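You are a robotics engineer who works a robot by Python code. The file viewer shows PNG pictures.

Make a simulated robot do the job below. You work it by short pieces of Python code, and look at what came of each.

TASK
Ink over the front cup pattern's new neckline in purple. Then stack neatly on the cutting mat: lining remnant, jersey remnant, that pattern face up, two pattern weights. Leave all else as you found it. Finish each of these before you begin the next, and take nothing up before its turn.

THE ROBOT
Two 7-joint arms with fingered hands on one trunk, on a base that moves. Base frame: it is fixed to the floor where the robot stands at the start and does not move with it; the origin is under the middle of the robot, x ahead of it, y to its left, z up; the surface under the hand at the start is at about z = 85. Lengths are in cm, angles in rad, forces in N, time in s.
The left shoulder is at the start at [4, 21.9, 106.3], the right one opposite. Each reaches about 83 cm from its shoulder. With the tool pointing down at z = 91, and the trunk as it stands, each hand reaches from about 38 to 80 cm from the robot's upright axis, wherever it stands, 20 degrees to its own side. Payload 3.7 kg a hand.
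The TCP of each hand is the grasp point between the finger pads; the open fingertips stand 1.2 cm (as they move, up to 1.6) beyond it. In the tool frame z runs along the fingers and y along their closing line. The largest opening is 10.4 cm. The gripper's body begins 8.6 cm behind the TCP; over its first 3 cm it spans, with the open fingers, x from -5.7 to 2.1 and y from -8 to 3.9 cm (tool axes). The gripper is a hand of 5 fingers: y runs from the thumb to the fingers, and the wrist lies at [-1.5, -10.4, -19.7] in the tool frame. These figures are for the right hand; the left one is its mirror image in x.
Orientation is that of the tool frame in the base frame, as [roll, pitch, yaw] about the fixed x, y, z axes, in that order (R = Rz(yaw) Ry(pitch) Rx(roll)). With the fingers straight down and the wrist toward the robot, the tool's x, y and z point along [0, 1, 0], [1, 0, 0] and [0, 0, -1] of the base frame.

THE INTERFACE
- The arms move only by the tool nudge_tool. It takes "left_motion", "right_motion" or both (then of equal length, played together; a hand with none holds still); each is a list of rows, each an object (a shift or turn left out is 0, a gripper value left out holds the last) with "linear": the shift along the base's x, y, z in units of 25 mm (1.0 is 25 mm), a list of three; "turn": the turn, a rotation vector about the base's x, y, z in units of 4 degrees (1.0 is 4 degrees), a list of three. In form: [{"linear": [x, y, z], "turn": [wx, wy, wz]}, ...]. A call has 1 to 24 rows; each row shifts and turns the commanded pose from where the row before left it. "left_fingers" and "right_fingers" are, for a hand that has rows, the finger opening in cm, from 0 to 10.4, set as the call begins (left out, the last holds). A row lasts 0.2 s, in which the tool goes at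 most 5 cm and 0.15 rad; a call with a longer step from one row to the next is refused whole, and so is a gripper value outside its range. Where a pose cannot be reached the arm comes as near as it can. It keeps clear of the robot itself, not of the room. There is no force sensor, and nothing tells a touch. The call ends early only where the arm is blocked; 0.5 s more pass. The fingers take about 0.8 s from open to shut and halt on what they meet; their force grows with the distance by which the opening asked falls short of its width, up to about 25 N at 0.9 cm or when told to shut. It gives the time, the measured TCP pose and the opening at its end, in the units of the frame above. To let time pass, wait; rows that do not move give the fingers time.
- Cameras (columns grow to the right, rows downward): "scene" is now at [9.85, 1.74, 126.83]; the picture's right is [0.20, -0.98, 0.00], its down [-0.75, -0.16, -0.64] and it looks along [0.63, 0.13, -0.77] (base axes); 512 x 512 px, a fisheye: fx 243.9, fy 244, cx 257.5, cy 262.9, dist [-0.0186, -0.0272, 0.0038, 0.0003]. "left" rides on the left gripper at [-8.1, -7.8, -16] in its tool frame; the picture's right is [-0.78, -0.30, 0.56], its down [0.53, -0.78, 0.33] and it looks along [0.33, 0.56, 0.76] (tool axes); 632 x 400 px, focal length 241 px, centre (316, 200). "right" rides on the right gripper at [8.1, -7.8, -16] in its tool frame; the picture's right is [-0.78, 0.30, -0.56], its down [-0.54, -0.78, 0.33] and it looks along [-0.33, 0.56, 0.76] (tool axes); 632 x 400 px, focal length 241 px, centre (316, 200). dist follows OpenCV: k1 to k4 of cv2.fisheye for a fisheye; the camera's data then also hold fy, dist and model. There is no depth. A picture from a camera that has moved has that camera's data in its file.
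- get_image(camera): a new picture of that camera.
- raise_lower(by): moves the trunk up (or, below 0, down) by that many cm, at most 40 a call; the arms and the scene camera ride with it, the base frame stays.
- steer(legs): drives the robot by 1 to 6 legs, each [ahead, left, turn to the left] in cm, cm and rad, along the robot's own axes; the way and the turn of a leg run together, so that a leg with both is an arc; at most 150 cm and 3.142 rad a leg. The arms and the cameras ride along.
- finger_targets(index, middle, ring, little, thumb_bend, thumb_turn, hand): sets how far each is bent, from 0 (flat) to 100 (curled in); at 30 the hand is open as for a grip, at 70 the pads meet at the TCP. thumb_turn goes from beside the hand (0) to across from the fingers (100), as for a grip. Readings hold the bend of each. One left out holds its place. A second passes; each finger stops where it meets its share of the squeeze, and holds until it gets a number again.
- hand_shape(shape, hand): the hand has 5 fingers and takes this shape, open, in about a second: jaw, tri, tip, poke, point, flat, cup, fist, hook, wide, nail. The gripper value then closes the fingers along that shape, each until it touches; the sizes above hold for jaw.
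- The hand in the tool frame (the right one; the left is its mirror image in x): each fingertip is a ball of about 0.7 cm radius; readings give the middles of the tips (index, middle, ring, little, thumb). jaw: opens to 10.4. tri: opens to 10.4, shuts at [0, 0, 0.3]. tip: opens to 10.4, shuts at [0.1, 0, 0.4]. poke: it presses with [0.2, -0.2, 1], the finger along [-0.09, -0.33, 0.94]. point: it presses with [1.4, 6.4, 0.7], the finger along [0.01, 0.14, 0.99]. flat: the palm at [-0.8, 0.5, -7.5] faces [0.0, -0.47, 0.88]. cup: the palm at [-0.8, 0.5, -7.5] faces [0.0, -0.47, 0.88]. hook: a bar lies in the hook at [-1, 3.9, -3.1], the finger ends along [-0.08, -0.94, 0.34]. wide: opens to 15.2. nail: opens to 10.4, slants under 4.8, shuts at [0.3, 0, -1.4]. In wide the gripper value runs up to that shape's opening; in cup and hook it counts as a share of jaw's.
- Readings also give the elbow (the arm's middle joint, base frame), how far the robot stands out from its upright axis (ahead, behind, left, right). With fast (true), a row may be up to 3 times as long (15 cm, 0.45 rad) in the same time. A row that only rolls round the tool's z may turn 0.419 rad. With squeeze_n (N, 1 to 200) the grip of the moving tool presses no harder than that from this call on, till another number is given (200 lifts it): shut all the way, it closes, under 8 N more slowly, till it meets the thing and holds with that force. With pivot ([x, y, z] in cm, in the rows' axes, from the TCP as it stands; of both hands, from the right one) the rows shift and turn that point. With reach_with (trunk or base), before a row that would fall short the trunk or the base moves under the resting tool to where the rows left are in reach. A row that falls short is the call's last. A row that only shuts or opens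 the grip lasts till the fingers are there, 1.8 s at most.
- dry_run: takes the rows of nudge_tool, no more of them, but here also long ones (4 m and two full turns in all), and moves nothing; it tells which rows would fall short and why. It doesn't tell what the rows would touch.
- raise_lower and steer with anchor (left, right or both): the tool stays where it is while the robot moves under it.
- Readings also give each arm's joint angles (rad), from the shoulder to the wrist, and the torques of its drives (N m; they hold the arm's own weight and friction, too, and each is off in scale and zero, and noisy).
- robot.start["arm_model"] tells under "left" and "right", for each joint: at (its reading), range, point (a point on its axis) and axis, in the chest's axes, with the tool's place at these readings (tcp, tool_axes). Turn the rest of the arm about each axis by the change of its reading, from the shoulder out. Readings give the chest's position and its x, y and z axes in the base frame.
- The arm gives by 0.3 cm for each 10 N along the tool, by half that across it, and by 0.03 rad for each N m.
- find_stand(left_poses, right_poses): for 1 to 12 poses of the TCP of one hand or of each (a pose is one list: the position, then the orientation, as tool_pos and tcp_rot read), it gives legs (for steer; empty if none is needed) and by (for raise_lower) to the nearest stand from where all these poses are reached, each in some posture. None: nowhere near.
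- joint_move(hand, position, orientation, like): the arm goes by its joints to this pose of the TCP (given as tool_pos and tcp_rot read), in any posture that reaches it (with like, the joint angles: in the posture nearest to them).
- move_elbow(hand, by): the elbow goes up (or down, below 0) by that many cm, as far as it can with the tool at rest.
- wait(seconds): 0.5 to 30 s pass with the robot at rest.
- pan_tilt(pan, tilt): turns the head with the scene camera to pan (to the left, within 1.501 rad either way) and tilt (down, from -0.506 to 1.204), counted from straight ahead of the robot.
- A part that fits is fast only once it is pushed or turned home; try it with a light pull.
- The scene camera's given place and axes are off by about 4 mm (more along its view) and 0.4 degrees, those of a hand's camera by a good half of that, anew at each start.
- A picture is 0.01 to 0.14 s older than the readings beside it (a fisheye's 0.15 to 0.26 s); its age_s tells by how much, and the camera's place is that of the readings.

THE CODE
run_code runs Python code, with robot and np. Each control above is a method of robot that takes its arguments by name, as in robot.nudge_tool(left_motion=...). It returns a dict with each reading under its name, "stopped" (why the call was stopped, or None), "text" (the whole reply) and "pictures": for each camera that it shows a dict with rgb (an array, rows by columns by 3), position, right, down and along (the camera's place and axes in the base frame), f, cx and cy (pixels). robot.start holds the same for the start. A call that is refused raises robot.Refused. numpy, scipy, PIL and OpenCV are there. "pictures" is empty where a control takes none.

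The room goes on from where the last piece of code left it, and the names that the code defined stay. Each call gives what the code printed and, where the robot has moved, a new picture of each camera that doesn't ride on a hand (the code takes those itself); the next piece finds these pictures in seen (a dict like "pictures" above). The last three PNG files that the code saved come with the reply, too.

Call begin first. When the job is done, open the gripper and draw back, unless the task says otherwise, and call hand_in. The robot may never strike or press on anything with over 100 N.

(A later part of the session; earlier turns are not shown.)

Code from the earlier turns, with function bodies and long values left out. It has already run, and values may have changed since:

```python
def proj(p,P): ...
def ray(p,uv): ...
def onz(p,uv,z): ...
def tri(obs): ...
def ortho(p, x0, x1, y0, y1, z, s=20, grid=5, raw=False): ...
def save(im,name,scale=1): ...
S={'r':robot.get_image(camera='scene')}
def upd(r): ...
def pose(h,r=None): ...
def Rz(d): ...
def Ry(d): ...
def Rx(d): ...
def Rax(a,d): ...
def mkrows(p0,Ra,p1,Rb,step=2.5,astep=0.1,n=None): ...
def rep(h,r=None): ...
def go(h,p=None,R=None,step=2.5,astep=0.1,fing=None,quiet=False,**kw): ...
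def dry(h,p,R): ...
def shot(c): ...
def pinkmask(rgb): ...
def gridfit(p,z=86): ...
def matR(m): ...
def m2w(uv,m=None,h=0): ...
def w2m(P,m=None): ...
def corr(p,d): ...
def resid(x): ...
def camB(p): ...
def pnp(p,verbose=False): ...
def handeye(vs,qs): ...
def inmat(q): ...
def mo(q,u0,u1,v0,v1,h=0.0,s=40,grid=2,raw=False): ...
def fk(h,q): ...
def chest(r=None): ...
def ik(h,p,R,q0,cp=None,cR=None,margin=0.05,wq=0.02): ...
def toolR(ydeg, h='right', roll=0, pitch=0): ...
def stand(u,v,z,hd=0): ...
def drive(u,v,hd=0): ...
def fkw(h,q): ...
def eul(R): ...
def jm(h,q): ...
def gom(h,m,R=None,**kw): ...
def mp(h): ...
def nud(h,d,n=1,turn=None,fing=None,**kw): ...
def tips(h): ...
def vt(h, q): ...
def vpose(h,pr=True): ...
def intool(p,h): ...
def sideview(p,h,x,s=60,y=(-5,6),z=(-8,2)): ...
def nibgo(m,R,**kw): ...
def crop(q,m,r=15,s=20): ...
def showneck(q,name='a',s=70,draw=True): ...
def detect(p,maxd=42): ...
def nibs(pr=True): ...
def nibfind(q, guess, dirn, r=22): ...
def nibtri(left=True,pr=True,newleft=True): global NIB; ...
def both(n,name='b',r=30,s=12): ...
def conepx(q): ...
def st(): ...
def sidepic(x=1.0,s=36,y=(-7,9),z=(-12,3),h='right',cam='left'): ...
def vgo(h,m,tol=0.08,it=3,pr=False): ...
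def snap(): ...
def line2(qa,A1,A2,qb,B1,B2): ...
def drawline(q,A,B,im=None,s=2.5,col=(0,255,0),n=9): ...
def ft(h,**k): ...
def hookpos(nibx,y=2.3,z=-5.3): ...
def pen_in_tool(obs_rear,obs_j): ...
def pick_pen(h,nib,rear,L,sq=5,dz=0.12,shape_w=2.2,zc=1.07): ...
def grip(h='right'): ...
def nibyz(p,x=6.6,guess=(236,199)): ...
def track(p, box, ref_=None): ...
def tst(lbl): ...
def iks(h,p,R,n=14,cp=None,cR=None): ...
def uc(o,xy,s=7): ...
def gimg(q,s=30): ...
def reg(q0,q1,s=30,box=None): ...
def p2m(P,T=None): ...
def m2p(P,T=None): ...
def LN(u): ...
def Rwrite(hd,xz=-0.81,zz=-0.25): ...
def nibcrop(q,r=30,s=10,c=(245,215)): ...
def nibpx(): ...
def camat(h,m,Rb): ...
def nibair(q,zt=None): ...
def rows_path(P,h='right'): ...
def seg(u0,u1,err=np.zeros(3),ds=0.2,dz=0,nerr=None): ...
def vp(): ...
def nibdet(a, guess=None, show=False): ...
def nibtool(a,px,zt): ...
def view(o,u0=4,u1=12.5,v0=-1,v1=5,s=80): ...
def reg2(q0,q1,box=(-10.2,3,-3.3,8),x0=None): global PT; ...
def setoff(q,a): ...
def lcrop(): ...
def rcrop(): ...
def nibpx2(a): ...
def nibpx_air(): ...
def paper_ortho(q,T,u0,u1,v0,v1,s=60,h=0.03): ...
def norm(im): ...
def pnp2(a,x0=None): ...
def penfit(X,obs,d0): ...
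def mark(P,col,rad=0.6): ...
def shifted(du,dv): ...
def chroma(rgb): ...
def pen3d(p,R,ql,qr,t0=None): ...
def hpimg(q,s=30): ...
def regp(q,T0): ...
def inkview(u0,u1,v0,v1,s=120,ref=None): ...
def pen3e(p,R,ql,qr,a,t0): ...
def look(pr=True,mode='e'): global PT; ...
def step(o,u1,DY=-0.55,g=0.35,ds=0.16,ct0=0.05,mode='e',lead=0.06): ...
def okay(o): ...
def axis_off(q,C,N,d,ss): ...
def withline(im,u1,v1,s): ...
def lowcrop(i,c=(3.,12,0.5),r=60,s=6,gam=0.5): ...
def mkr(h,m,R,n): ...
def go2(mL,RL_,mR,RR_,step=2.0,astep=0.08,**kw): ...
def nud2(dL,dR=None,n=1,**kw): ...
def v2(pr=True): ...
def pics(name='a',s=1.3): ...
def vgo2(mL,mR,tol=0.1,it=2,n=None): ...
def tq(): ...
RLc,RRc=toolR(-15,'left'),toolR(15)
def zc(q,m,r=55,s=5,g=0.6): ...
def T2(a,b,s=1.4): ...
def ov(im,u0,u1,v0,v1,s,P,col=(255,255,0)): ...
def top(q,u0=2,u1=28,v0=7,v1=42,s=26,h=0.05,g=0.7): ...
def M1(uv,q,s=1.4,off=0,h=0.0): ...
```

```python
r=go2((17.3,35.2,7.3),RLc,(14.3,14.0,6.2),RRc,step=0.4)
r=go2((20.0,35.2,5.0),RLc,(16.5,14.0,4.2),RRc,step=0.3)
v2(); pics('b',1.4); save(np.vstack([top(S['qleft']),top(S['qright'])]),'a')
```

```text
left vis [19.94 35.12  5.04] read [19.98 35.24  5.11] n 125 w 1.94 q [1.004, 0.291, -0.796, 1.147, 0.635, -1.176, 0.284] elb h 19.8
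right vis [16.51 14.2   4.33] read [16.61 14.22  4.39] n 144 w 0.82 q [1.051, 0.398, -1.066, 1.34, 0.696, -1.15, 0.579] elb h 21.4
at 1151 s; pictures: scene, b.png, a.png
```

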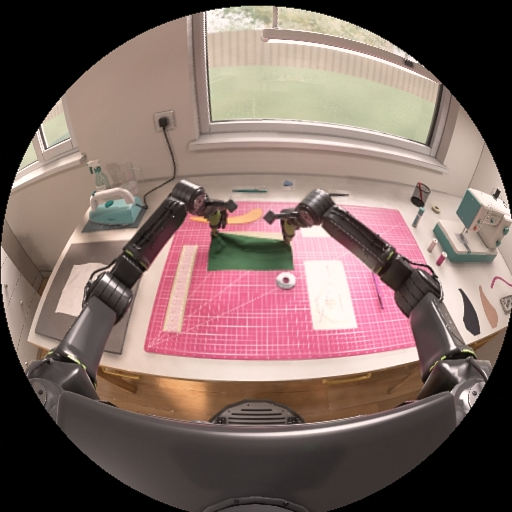

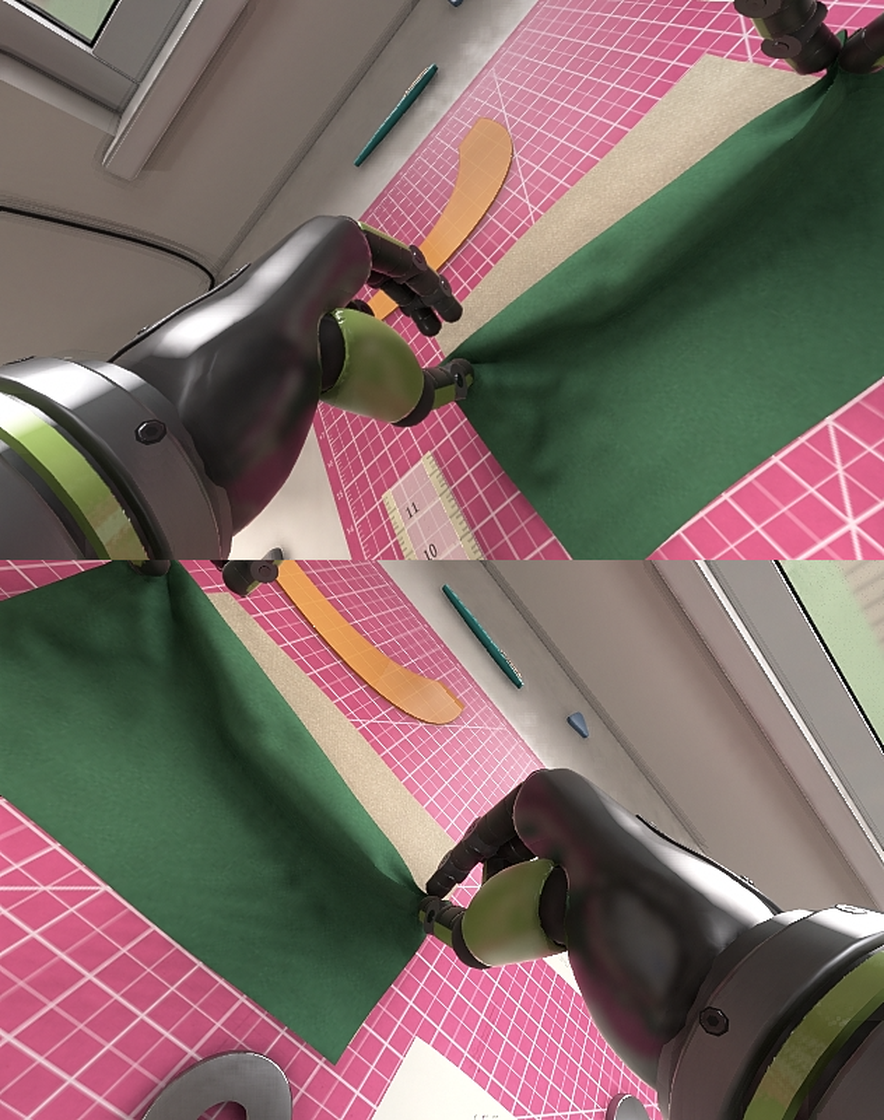

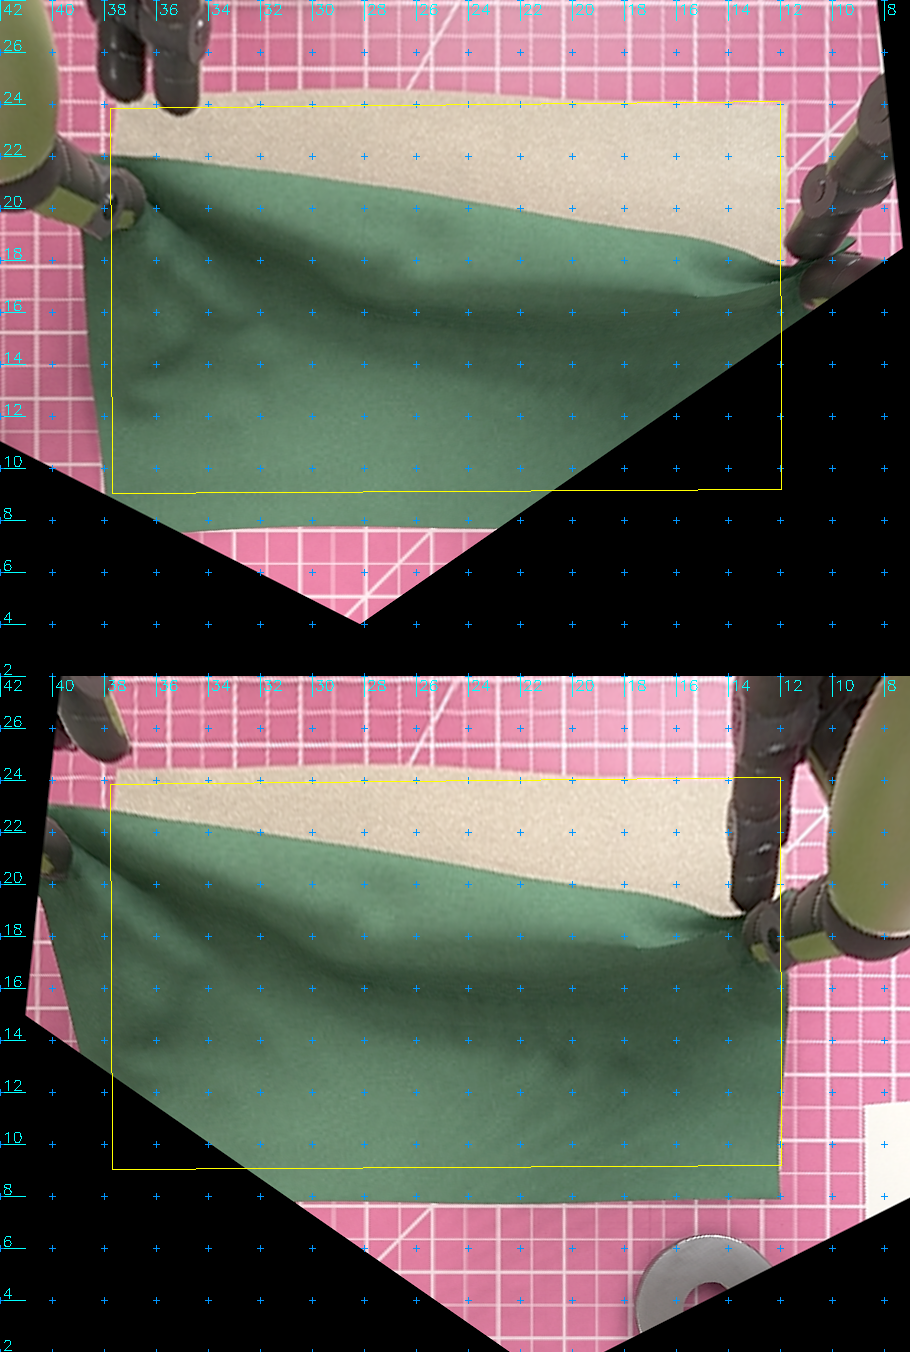

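```python
r=go2((22.3,35.1,3.3),RLc,(17.9,14.05,3.0),RRc,step=0.25)
v2(); pics('b',1.4); save(np.vstack([top(S['qleft']),top(S['qright'])]),'a')
```

```text
left vis [22.24 35.02  3.14] read [22.18 35.15  3.26] n 140 w 1.94 q [1.037, 0.225, -0.792, 0.951, 0.653, -1.073, 0.204] elb h 20.5
right vis [17.71 13.92  2.93] read [17.83 13.79  2.99] n 147 w 0.82 q [1.051, 0.368, -1.07, 1.253, 0.695, -1.103, 0.541] elb h 21.0
at 1159 s; pictures: scene, b.png, a.png
```

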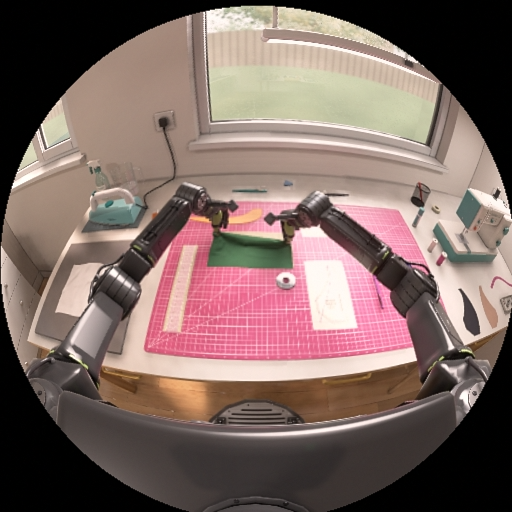

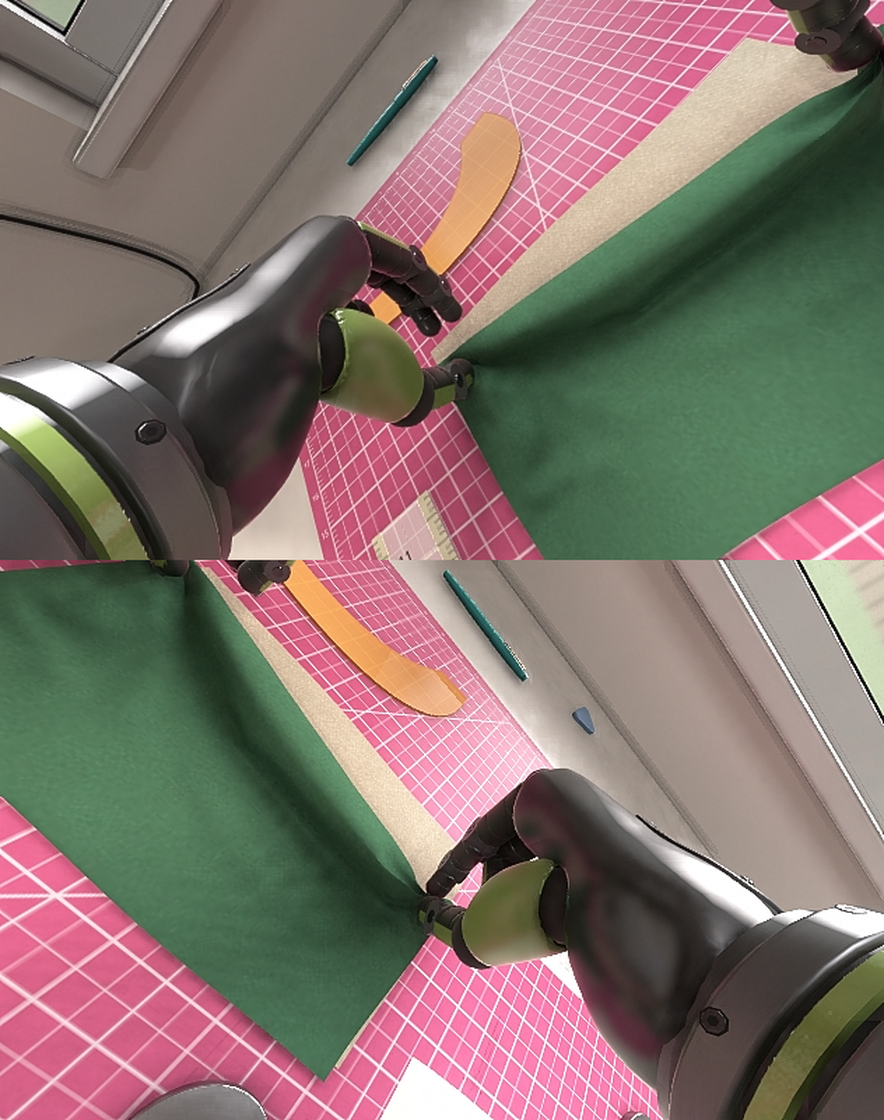

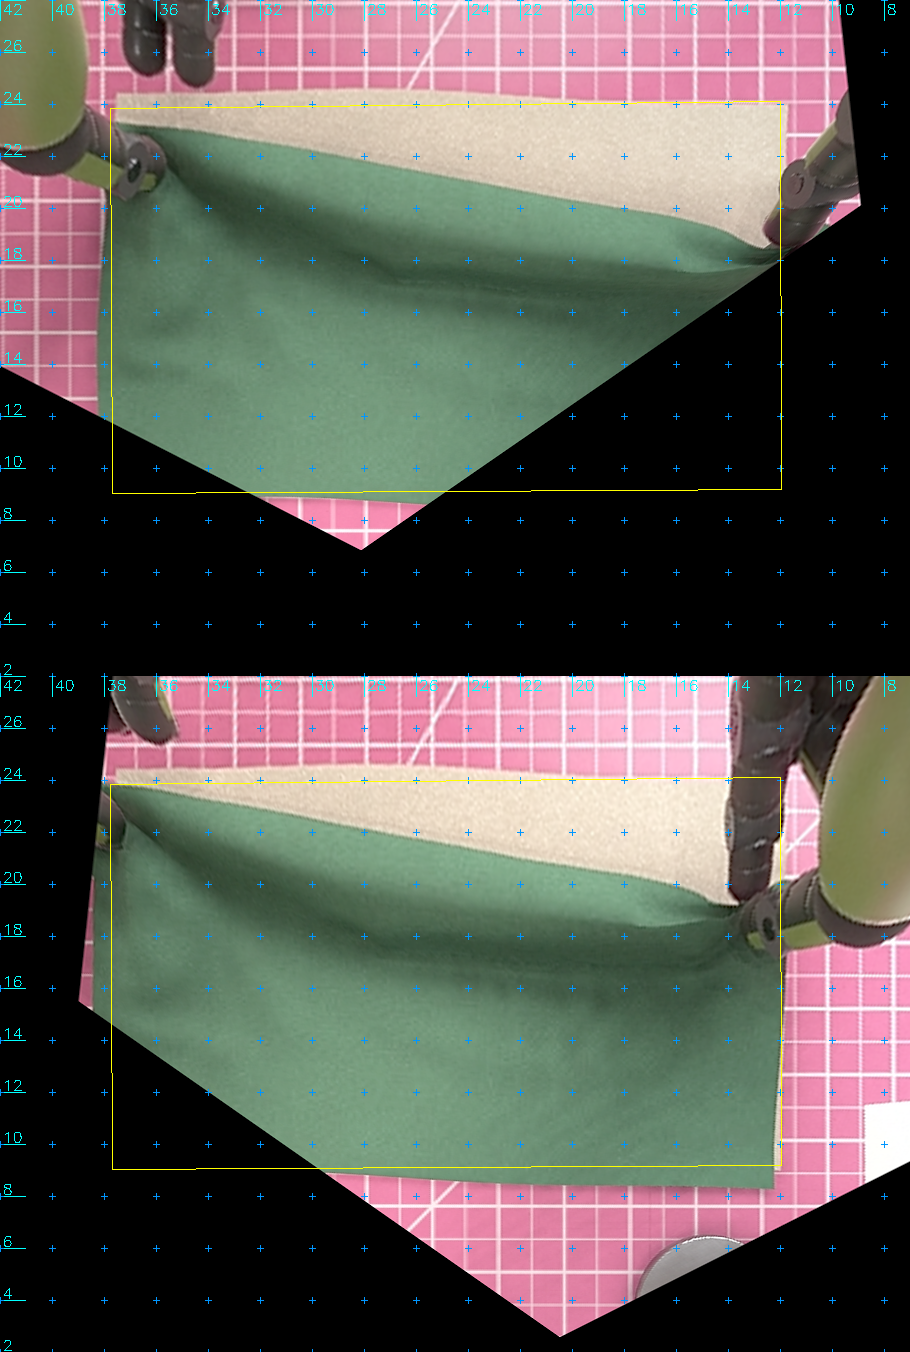

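```python
r=nud2([0.6,-0.1,-0.7],[0.85,-0.05,-0.6],n=6)
r=nud2([0.15,0,-0.9],[0.15,0,-0.8],n=5)
v2(); pics('b',1.4); save(np.vstack([top(S['qleft']),top(S['qright'])]),'a'); print(tips('right').round(2),tips('left').round(2))
```

```text
left vis [23.05 34.75  1.59] read [23.03 34.94  1.62] n 132 w 1.94 q [1.045, 0.185, -0.794, 0.85, 0.654, -1.012, 0.168] elb h 20.7
right vis [18.72 13.88  1.49] read [18.88 13.97  1.55] n 136 w 0.82 q [1.051, 0.333, -1.072, 1.159, 0.707, -1.056, 0.497] elb h 21.0
[[19.57 14.21  1.25]
 [18.95 13.11  7.37]
 [19.2  11.45  7.98]
 [19.3  10.28  8.57]
 [18.2  13.84  1.34]] [[24.53 33.7   1.2 ]
 [24.87 35.23  1.17]
 [23.   37.62  7.08]
 [23.19 38.68  7.81]
 [21.33 35.4   1.3 ]]
at 1164 s; pictures: scene, b.png, a.png
```

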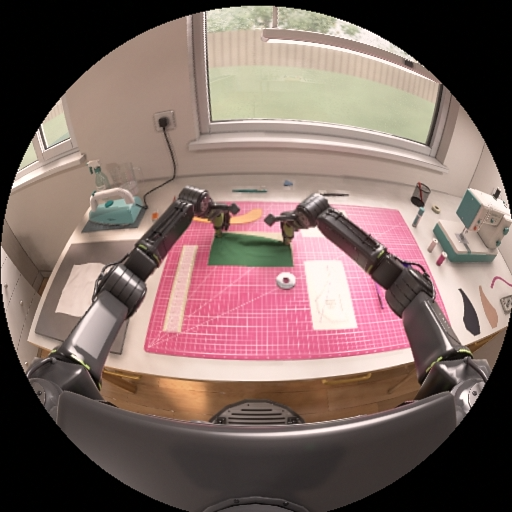

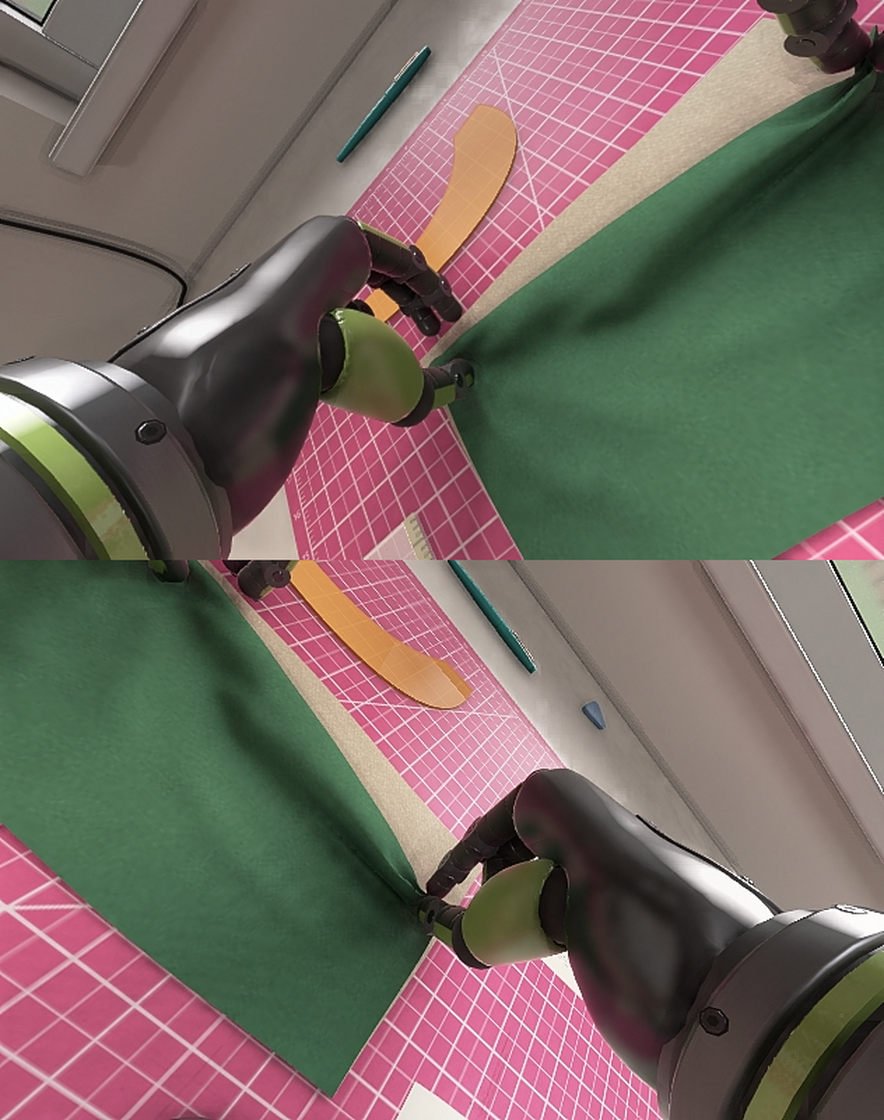

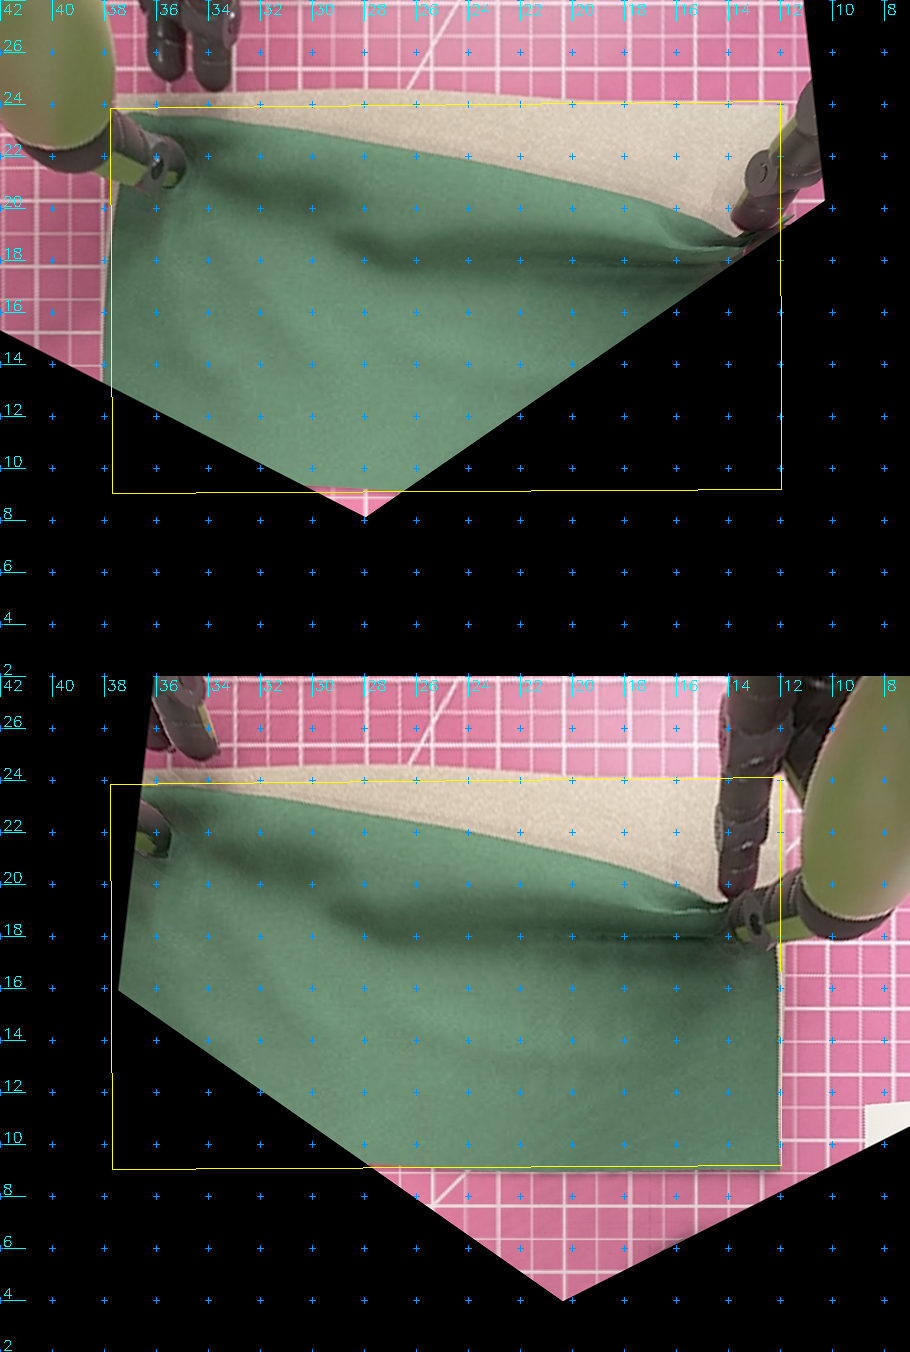

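```python
for k,w in enumerate([1.6,2.6,3.8,5.2]):
    nud('right',[0.6,-0.12,0.02],n=2,fing=w)
print(tips('right').round(2))
v2(); pics('b',1.4); save(np.vstack([top(S['qleft']),top(S['qright'])]),'a')
```

```text
[[24.36 14.21  1.08]
 [21.3  12.44  6.17]
 [21.27 10.76  6.96]
 [21.46  9.72  7.74]
 [17.91 12.48  1.24]]
left vis [23.06 34.76  1.59] read [23.03 34.97  1.6 ] n 127 w 1.94 q [1.045, 0.185, -0.794, 0.852, 0.654, -1.012, 0.169] elb h 20.7
right vis [21.16 13.38  1.61] read [21.25 13.34  1.5 ] n 112 w 5.06 q [1.091, 0.279, -1.056, 1.002, 0.749, -1.007, 0.403] elb h 22.1
at 1171 s; pictures: scene, b.png, a.png
```

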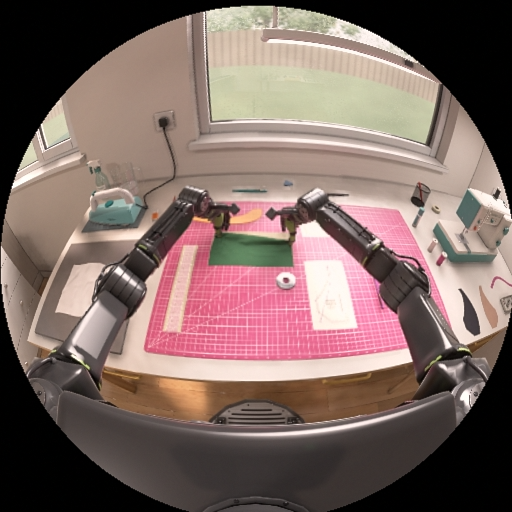

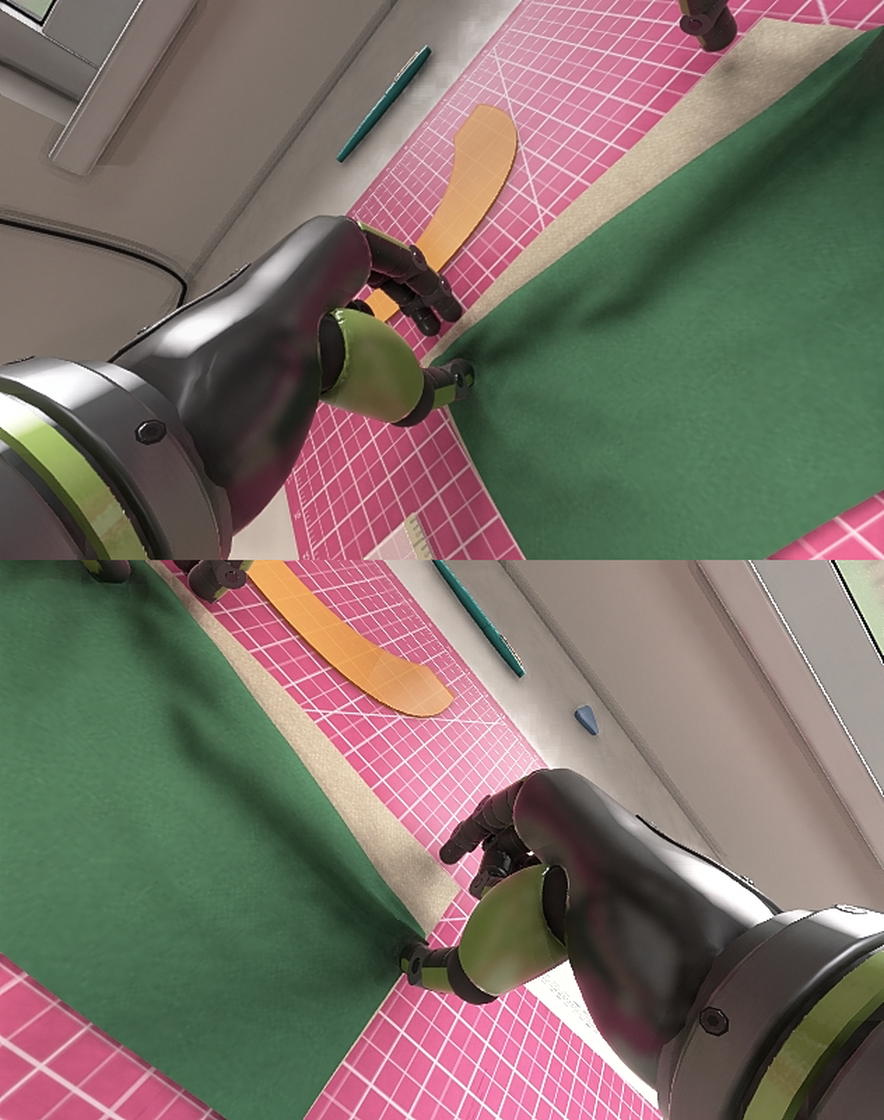

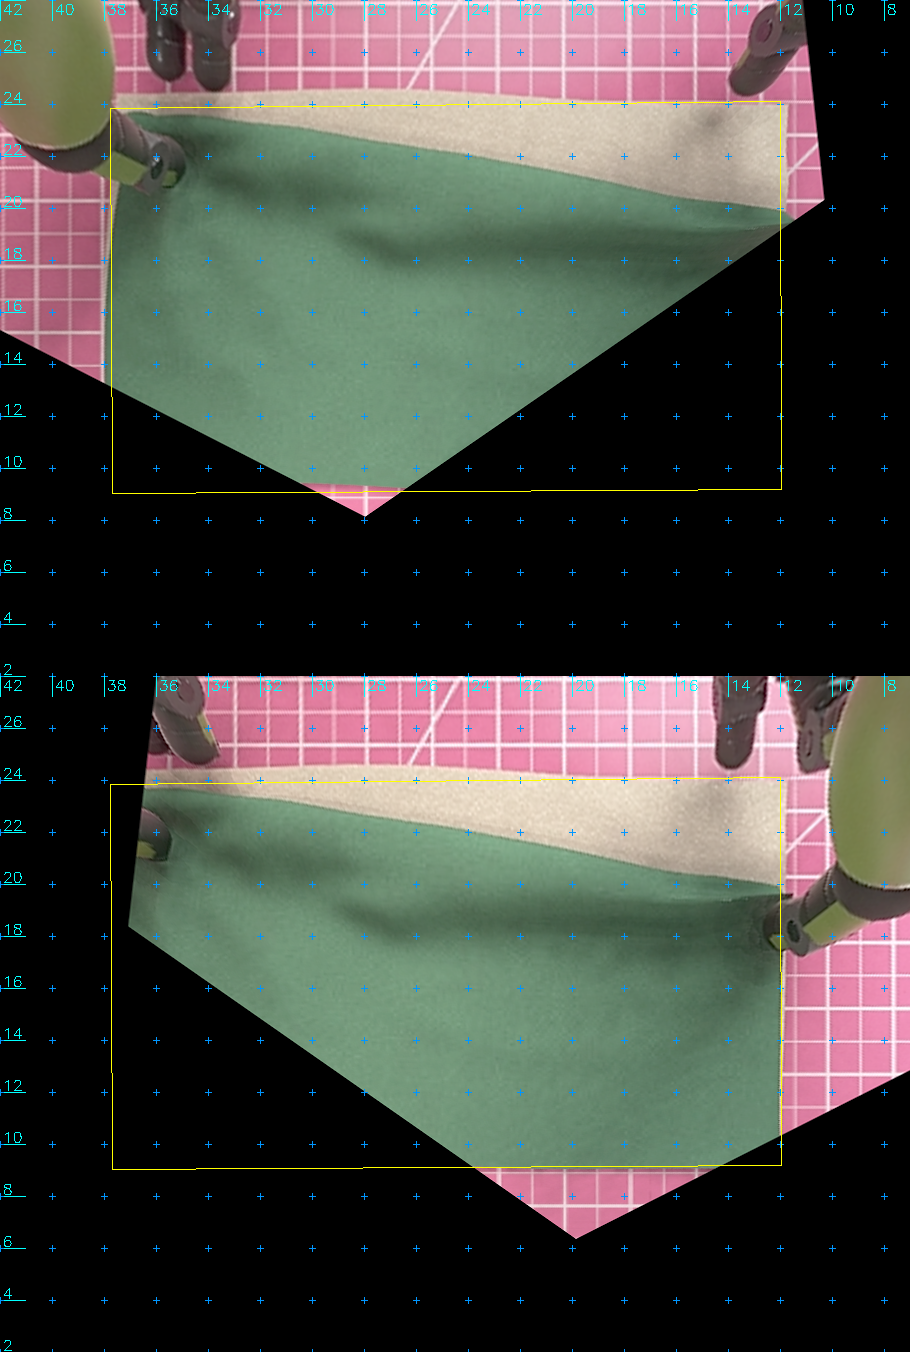

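```python
nud('right',[-0.2,-0.3,1.5],n=5); vpose('right'); a=zc(S['qright'],(18.5,13,1),r=45,s=8,g=0.5); vpose('left'); b=zc(S['qleft'],(19,14,1),r=45,s=8,g=0.5)
save(np.hstack([a,b]),'a')
```

```text
vis [20.926 13.044  2.953] n 131 read [21.02 13.01  2.9 ] rot [ 0.01 -0.12 -0.05]
vis [23.05  34.74   1.603] n 129 read [23.02 34.95  1.62] rot [ 0.07 -0.06  0.02]
at 1173 s; pictures: scene, a.png
```

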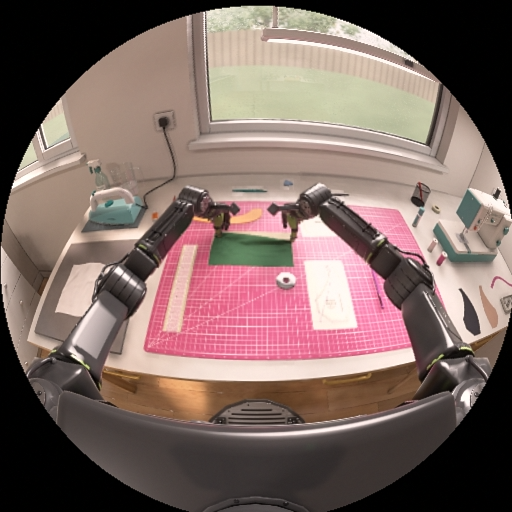

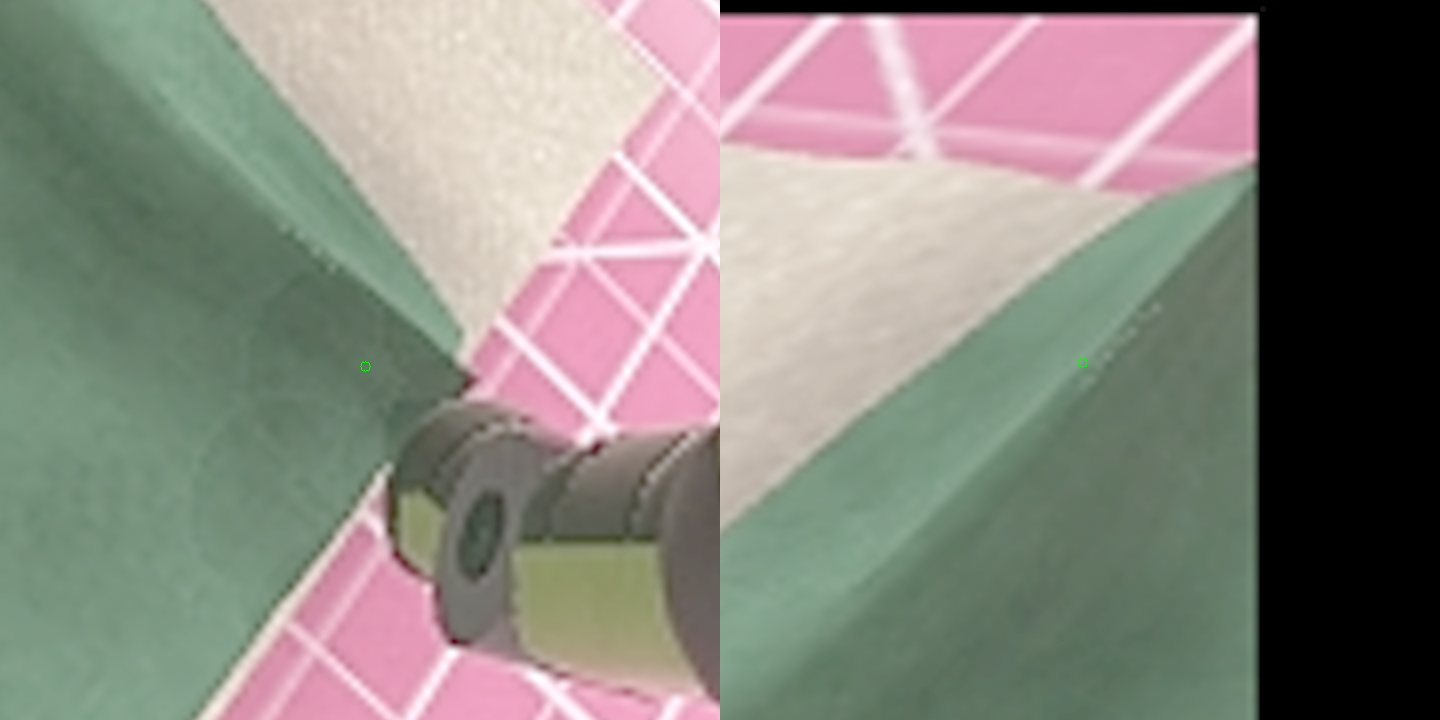

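```python
nud('right',[0,-1,2],n=3)
gom('right',(19,-1,3.0),toolR(50),step=1.5); p,R=vpose('right'); qa=S['qright']
gom('right',(22.5,3,3.0),toolR(50),step=1.5); p,R=vpose('right'); qb=S['qright']; print(qb['mp'])
save(qb['rgb'],'b',1.6)
save(np.hstack([zc(qa,(19,12.5,0.5),r=35,s=10,g=0.5),zc(qb,(19,12.5,0.5),r=35,s=10,g=0.5)]),'a')
```

```text
right [74.21, 10.41, 88.6] [3.137, -0.003, 2.238] w 5.07 q [1.094, 0.529, -0.874, 0.848, 1.429, -1.117, -0.801] elb [37.3, 5.27, 108.61] stop None
  err [ 0.09 -0.19  0.16] 0.32
vis [18.907 -1.125  3.147] n 202 read [19.13 -1.17  3.16] rot [-0.09 -0.09  0.13]
right [78.34, 13.82, 88.39] [3.139, -0.001, 2.236] w 5.15 q [1.204, 0.323, -0.88, 0.529, 1.408, -1.086, -0.902] elb [41.68, 10.71, 110.74] stop None
  err [-0.02  0.02 -0.05] 0.17
vis [22.314  3.042  2.954] n 165 read [22.47  3.02  2.95] rot [-0.06 -0.    0.09]
[11.29543145  2.00124291 18.64590195]
at 1178 s; pictures: scene, b.png, a.png
```

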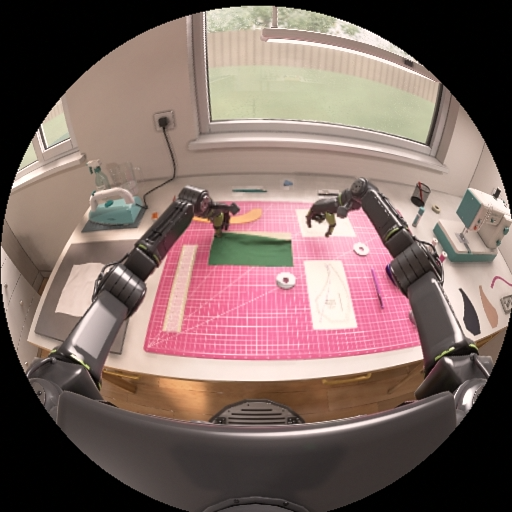

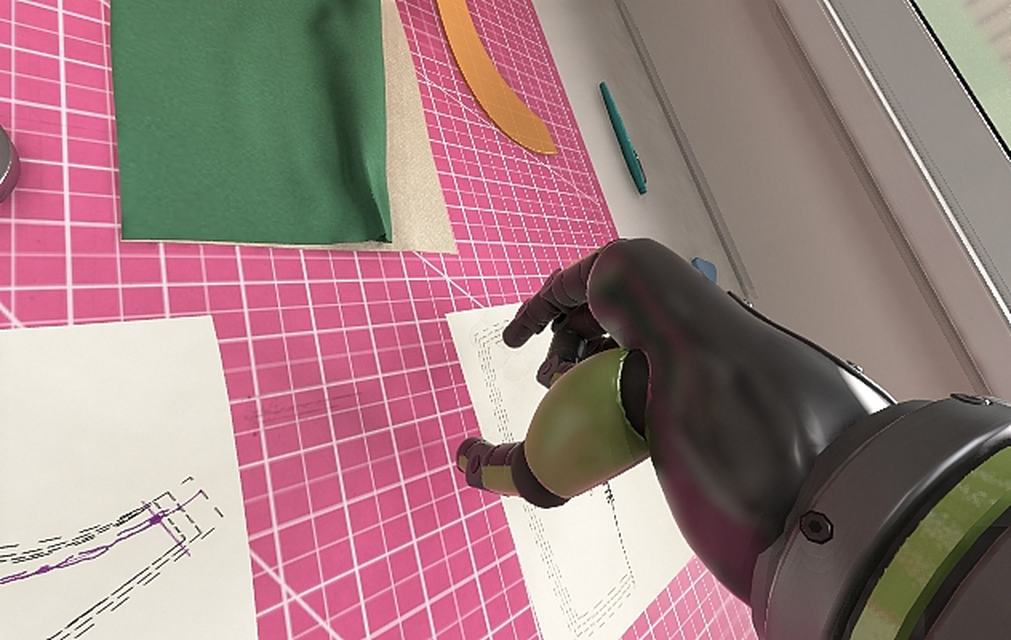

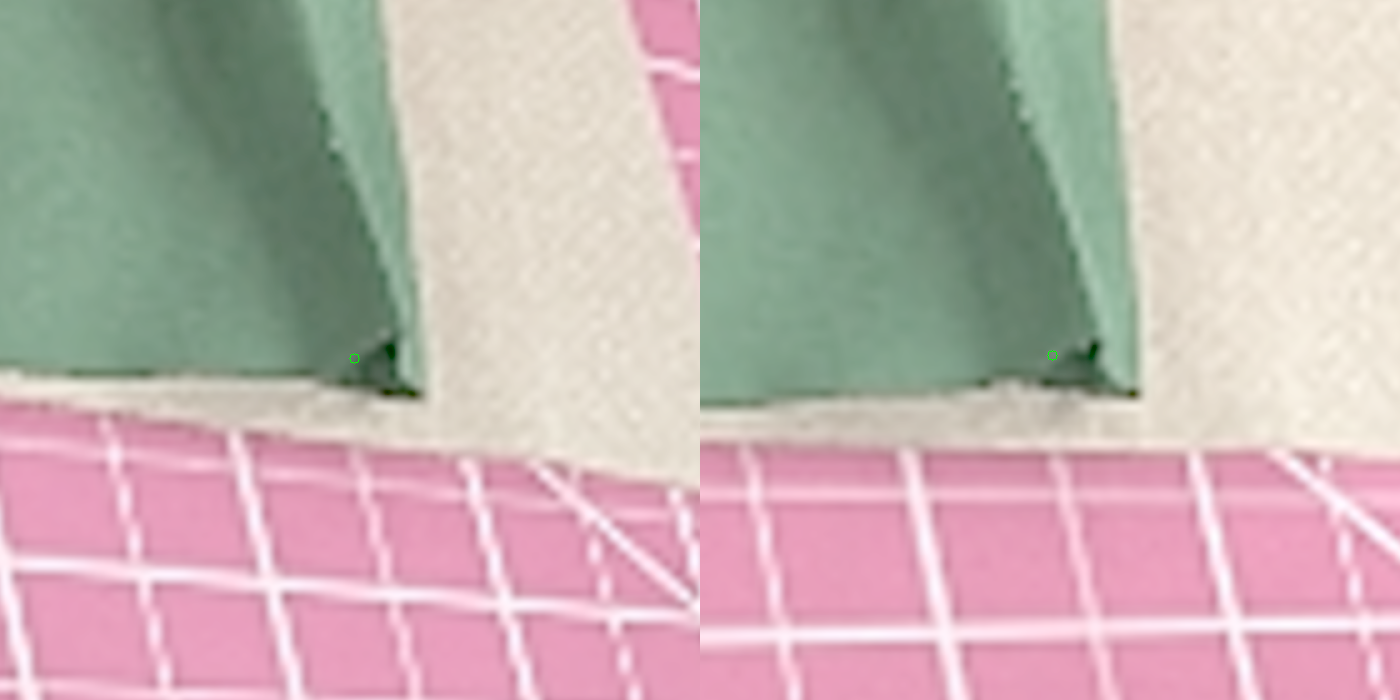

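```python
def cuv(q,m,r,s,xy):
    uv=proj(inmat(q),np.array(m,float)); x0,y0=int(round(uv[0]))-r,int(round(uv[1]))-r
    return np.array([x0,y0])+(np.array(xy,float)+0.5)/s-0.5
m=(19,12.5,0.5)
for nm,a,b in [('ridge',(392,338),(1097-700,338)),('fold',(424,396),(1138-700,397)),('foot',(318,378),(1000-700,383))]:
    X,e=tri([(inmat(qa),cuv(qa,m,35,10,a)),(inmat(qb),cuv(qb,m,35,10,b))]); print(nm,X.round(2),e)
save(np.vstack([top(qb,12,28,7,30,s=40),top(S['qleft'],12,28,7,30,s=40)]),'a')
```

```text
ridge [19.23 12.46  0.92] [array([0.2, 0.1]), array([-0.2, -0.1])]
fold [19.63 12.08  0.59] [array([0.1, 0.1]), array([-0.2, -0.1])]
foot [18.48 12.15  0.59] [array([-0.2, -0.1]), array([0.2, 0.2])]
at 1178 s; pictures: a.png
```

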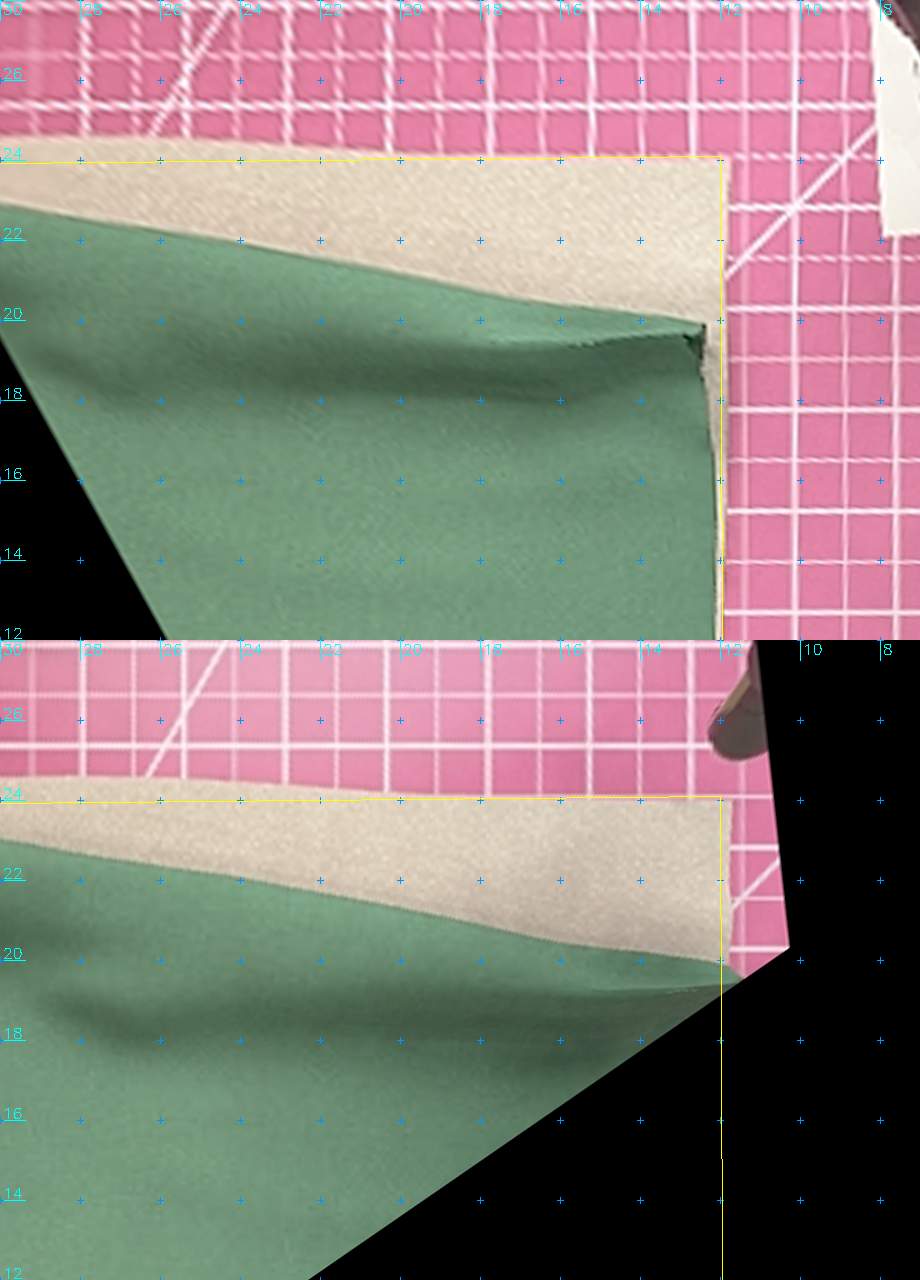

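```python
def tipv(h,k):
    # place of fingertip k (mat frame), from the last grid-fixed picture
    p,R=vt(h,S['q'+h]); return p+R@np.array(S['r'][h+'_fingertips'][k])
def tgo(h,k,m,tol=0.05,it=3):
    for i in range(it):
        vpose(h,False); d=np.array(m)-tipv(h,k)
        if np.linalg.norm(d)<tol: break
        nud(h,d*(1 if i==0 else 0.85),n=max(1,int(np.ceil(np.linalg.norm(d)/0.5))))
    vpose(h,False); print(h,'tip',k,tipv(h,k).round(2),'others',[tipv(h,j).round(2).tolist() for j in (0,4) if j!=k])
gom('right',(18,9,4.5),toolR(25),step=1.5)
gom('right',(16.5,12.8,3.5),toolR(15,pitch=-4),step=1.0,fing=3.5)
tgo('right',0,(18.9,13.4,1.9),tol=0.1,it=2); tgo('right',0,(18.9,13.4,0.88))
nud('right',[2.0,0,0],n=8)
v2(); print(tipv('right',0)); save(np.vstack([top(S['qleft']),top(S['qright'])]),'a')
```

```text
right [75.17, 20.64, 90.01] [-3.14, 0.002, 1.799] w 5.15 q [1.084, 0.501, -1.061, 1.26, 0.944, -1.037, 0.234] elb [37.61, 6.22, 107.51] stop None
  err [-0.02  0.05  0.07] 0.18
right [74.45, 24.78, 89.06] [-3.073, -0.002, 1.631] w 3.34 q [1.087, 0.398, -1.094, 1.278, 0.785, -1.173, 0.531] elb [39.11, 9.06, 107.48] stop None
  err [-0.05  0.16  0.12] 0.3
right tip 0 [18.95 13.36  1.77] others [[13.98, 12.03, 2.23]]
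right tip 0 [18.93 13.38  0.85] others [[14.16, 12.1, 1.28]]
left vis [23.07 34.81  1.59] read [23.05 34.85  1.55] n 113 w 1.94 q [1.049, 0.185, -0.792, 0.846, 0.656, -1.012, 0.166] elb h 20.7
right vis [18.61 12.69  1.34] read [18.75 12.73  1.48] n 139 w 3.41 q [1.087, 0.335, -1.089, 1.101, 0.796, -1.082, 0.44] elb h 21.7
[20.81754127 13.2147277   0.7507941 ]
at 1188 s; pictures: scene, a.png
```

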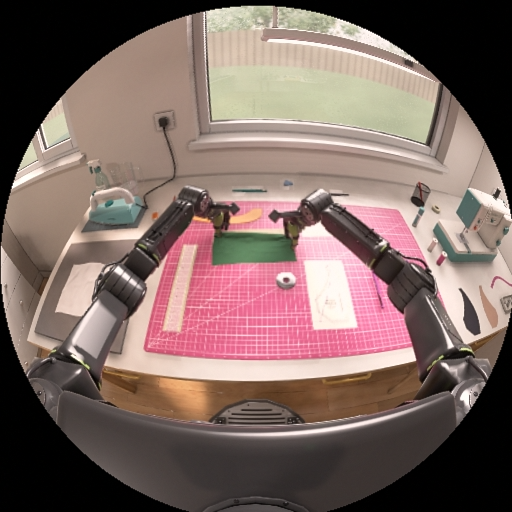

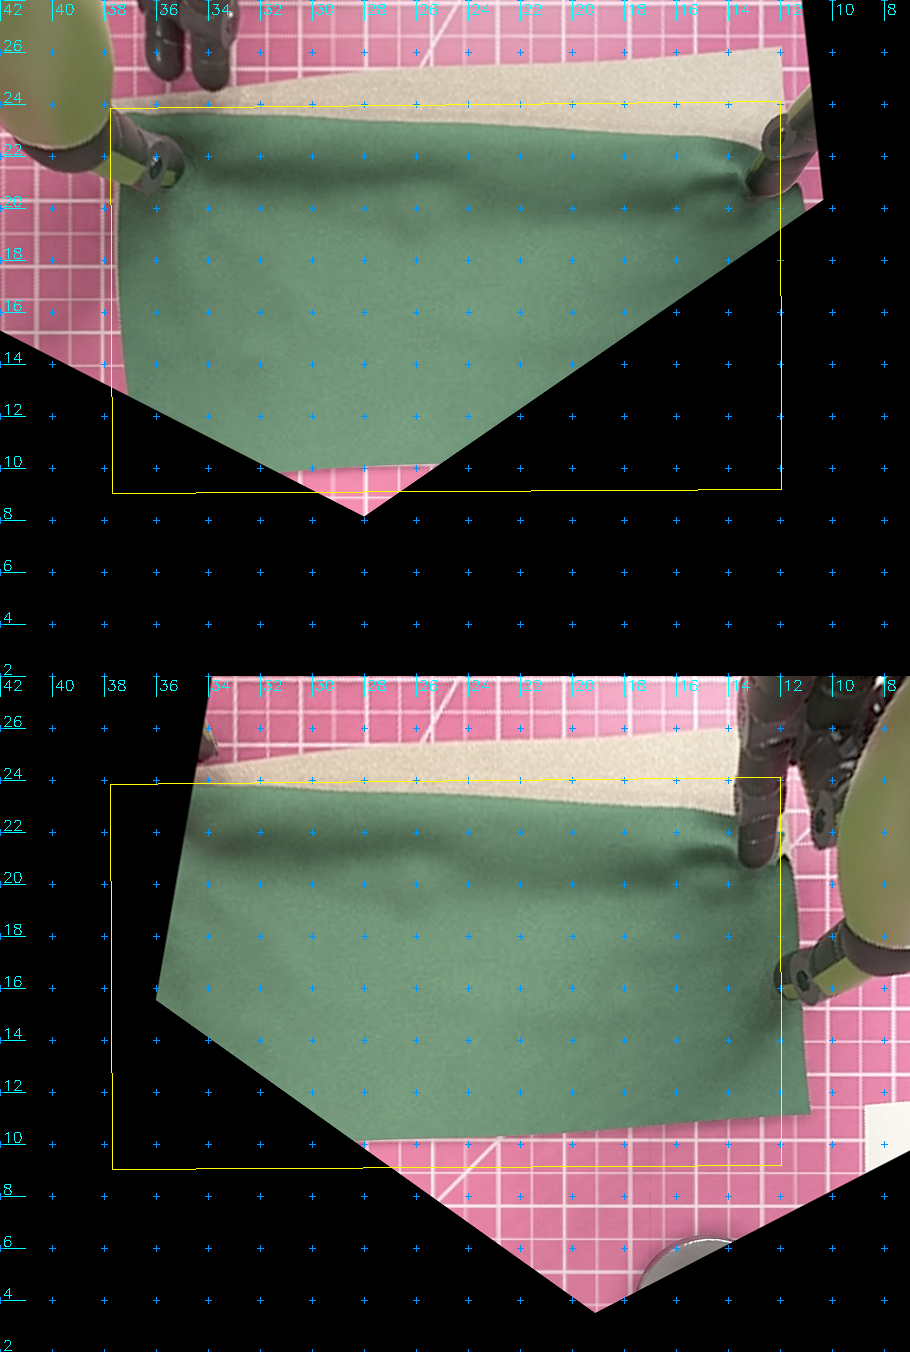

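```python
nud('right',[-2.0,0.1,0],n=8); v2(); print(tipv('right',0))
nud('right',[0,0,2.0],n=4)
v2(); save(np.vstack([top(S['qleft']),top(S['qright'])]),'a')
```

```text
left vis [23.09 34.77  1.59] read [23.07 34.82  1.55] n 124 w 1.94 q [1.047, 0.185, -0.794, 0.846, 0.654, -1.011, 0.166] elb h 20.7
right vis [16.75 12.81  1.36] read [16.88 12.86  1.42] n 126 w 3.52 q [1.066, 0.386, -1.115, 1.22, 0.778, -1.108, 0.513] elb h 21.4
[19.04923962 13.49895208  0.83822171]
left vis [23.09 34.79  1.58] read [23.08 34.83  1.55] n 124 w 1.94 q [1.047, 0.185, -0.794, 0.846, 0.654, -1.011, 0.166] elb h 20.7
right vis [16.45 12.71  3.38] read [16.58 12.73  3.39] n 142 w 3.55 q [1.087, 0.403, -1.101, 1.267, 0.792, -1.159, 0.522] elb h 22.3
at 1191 s; pictures: scene, a.png
```

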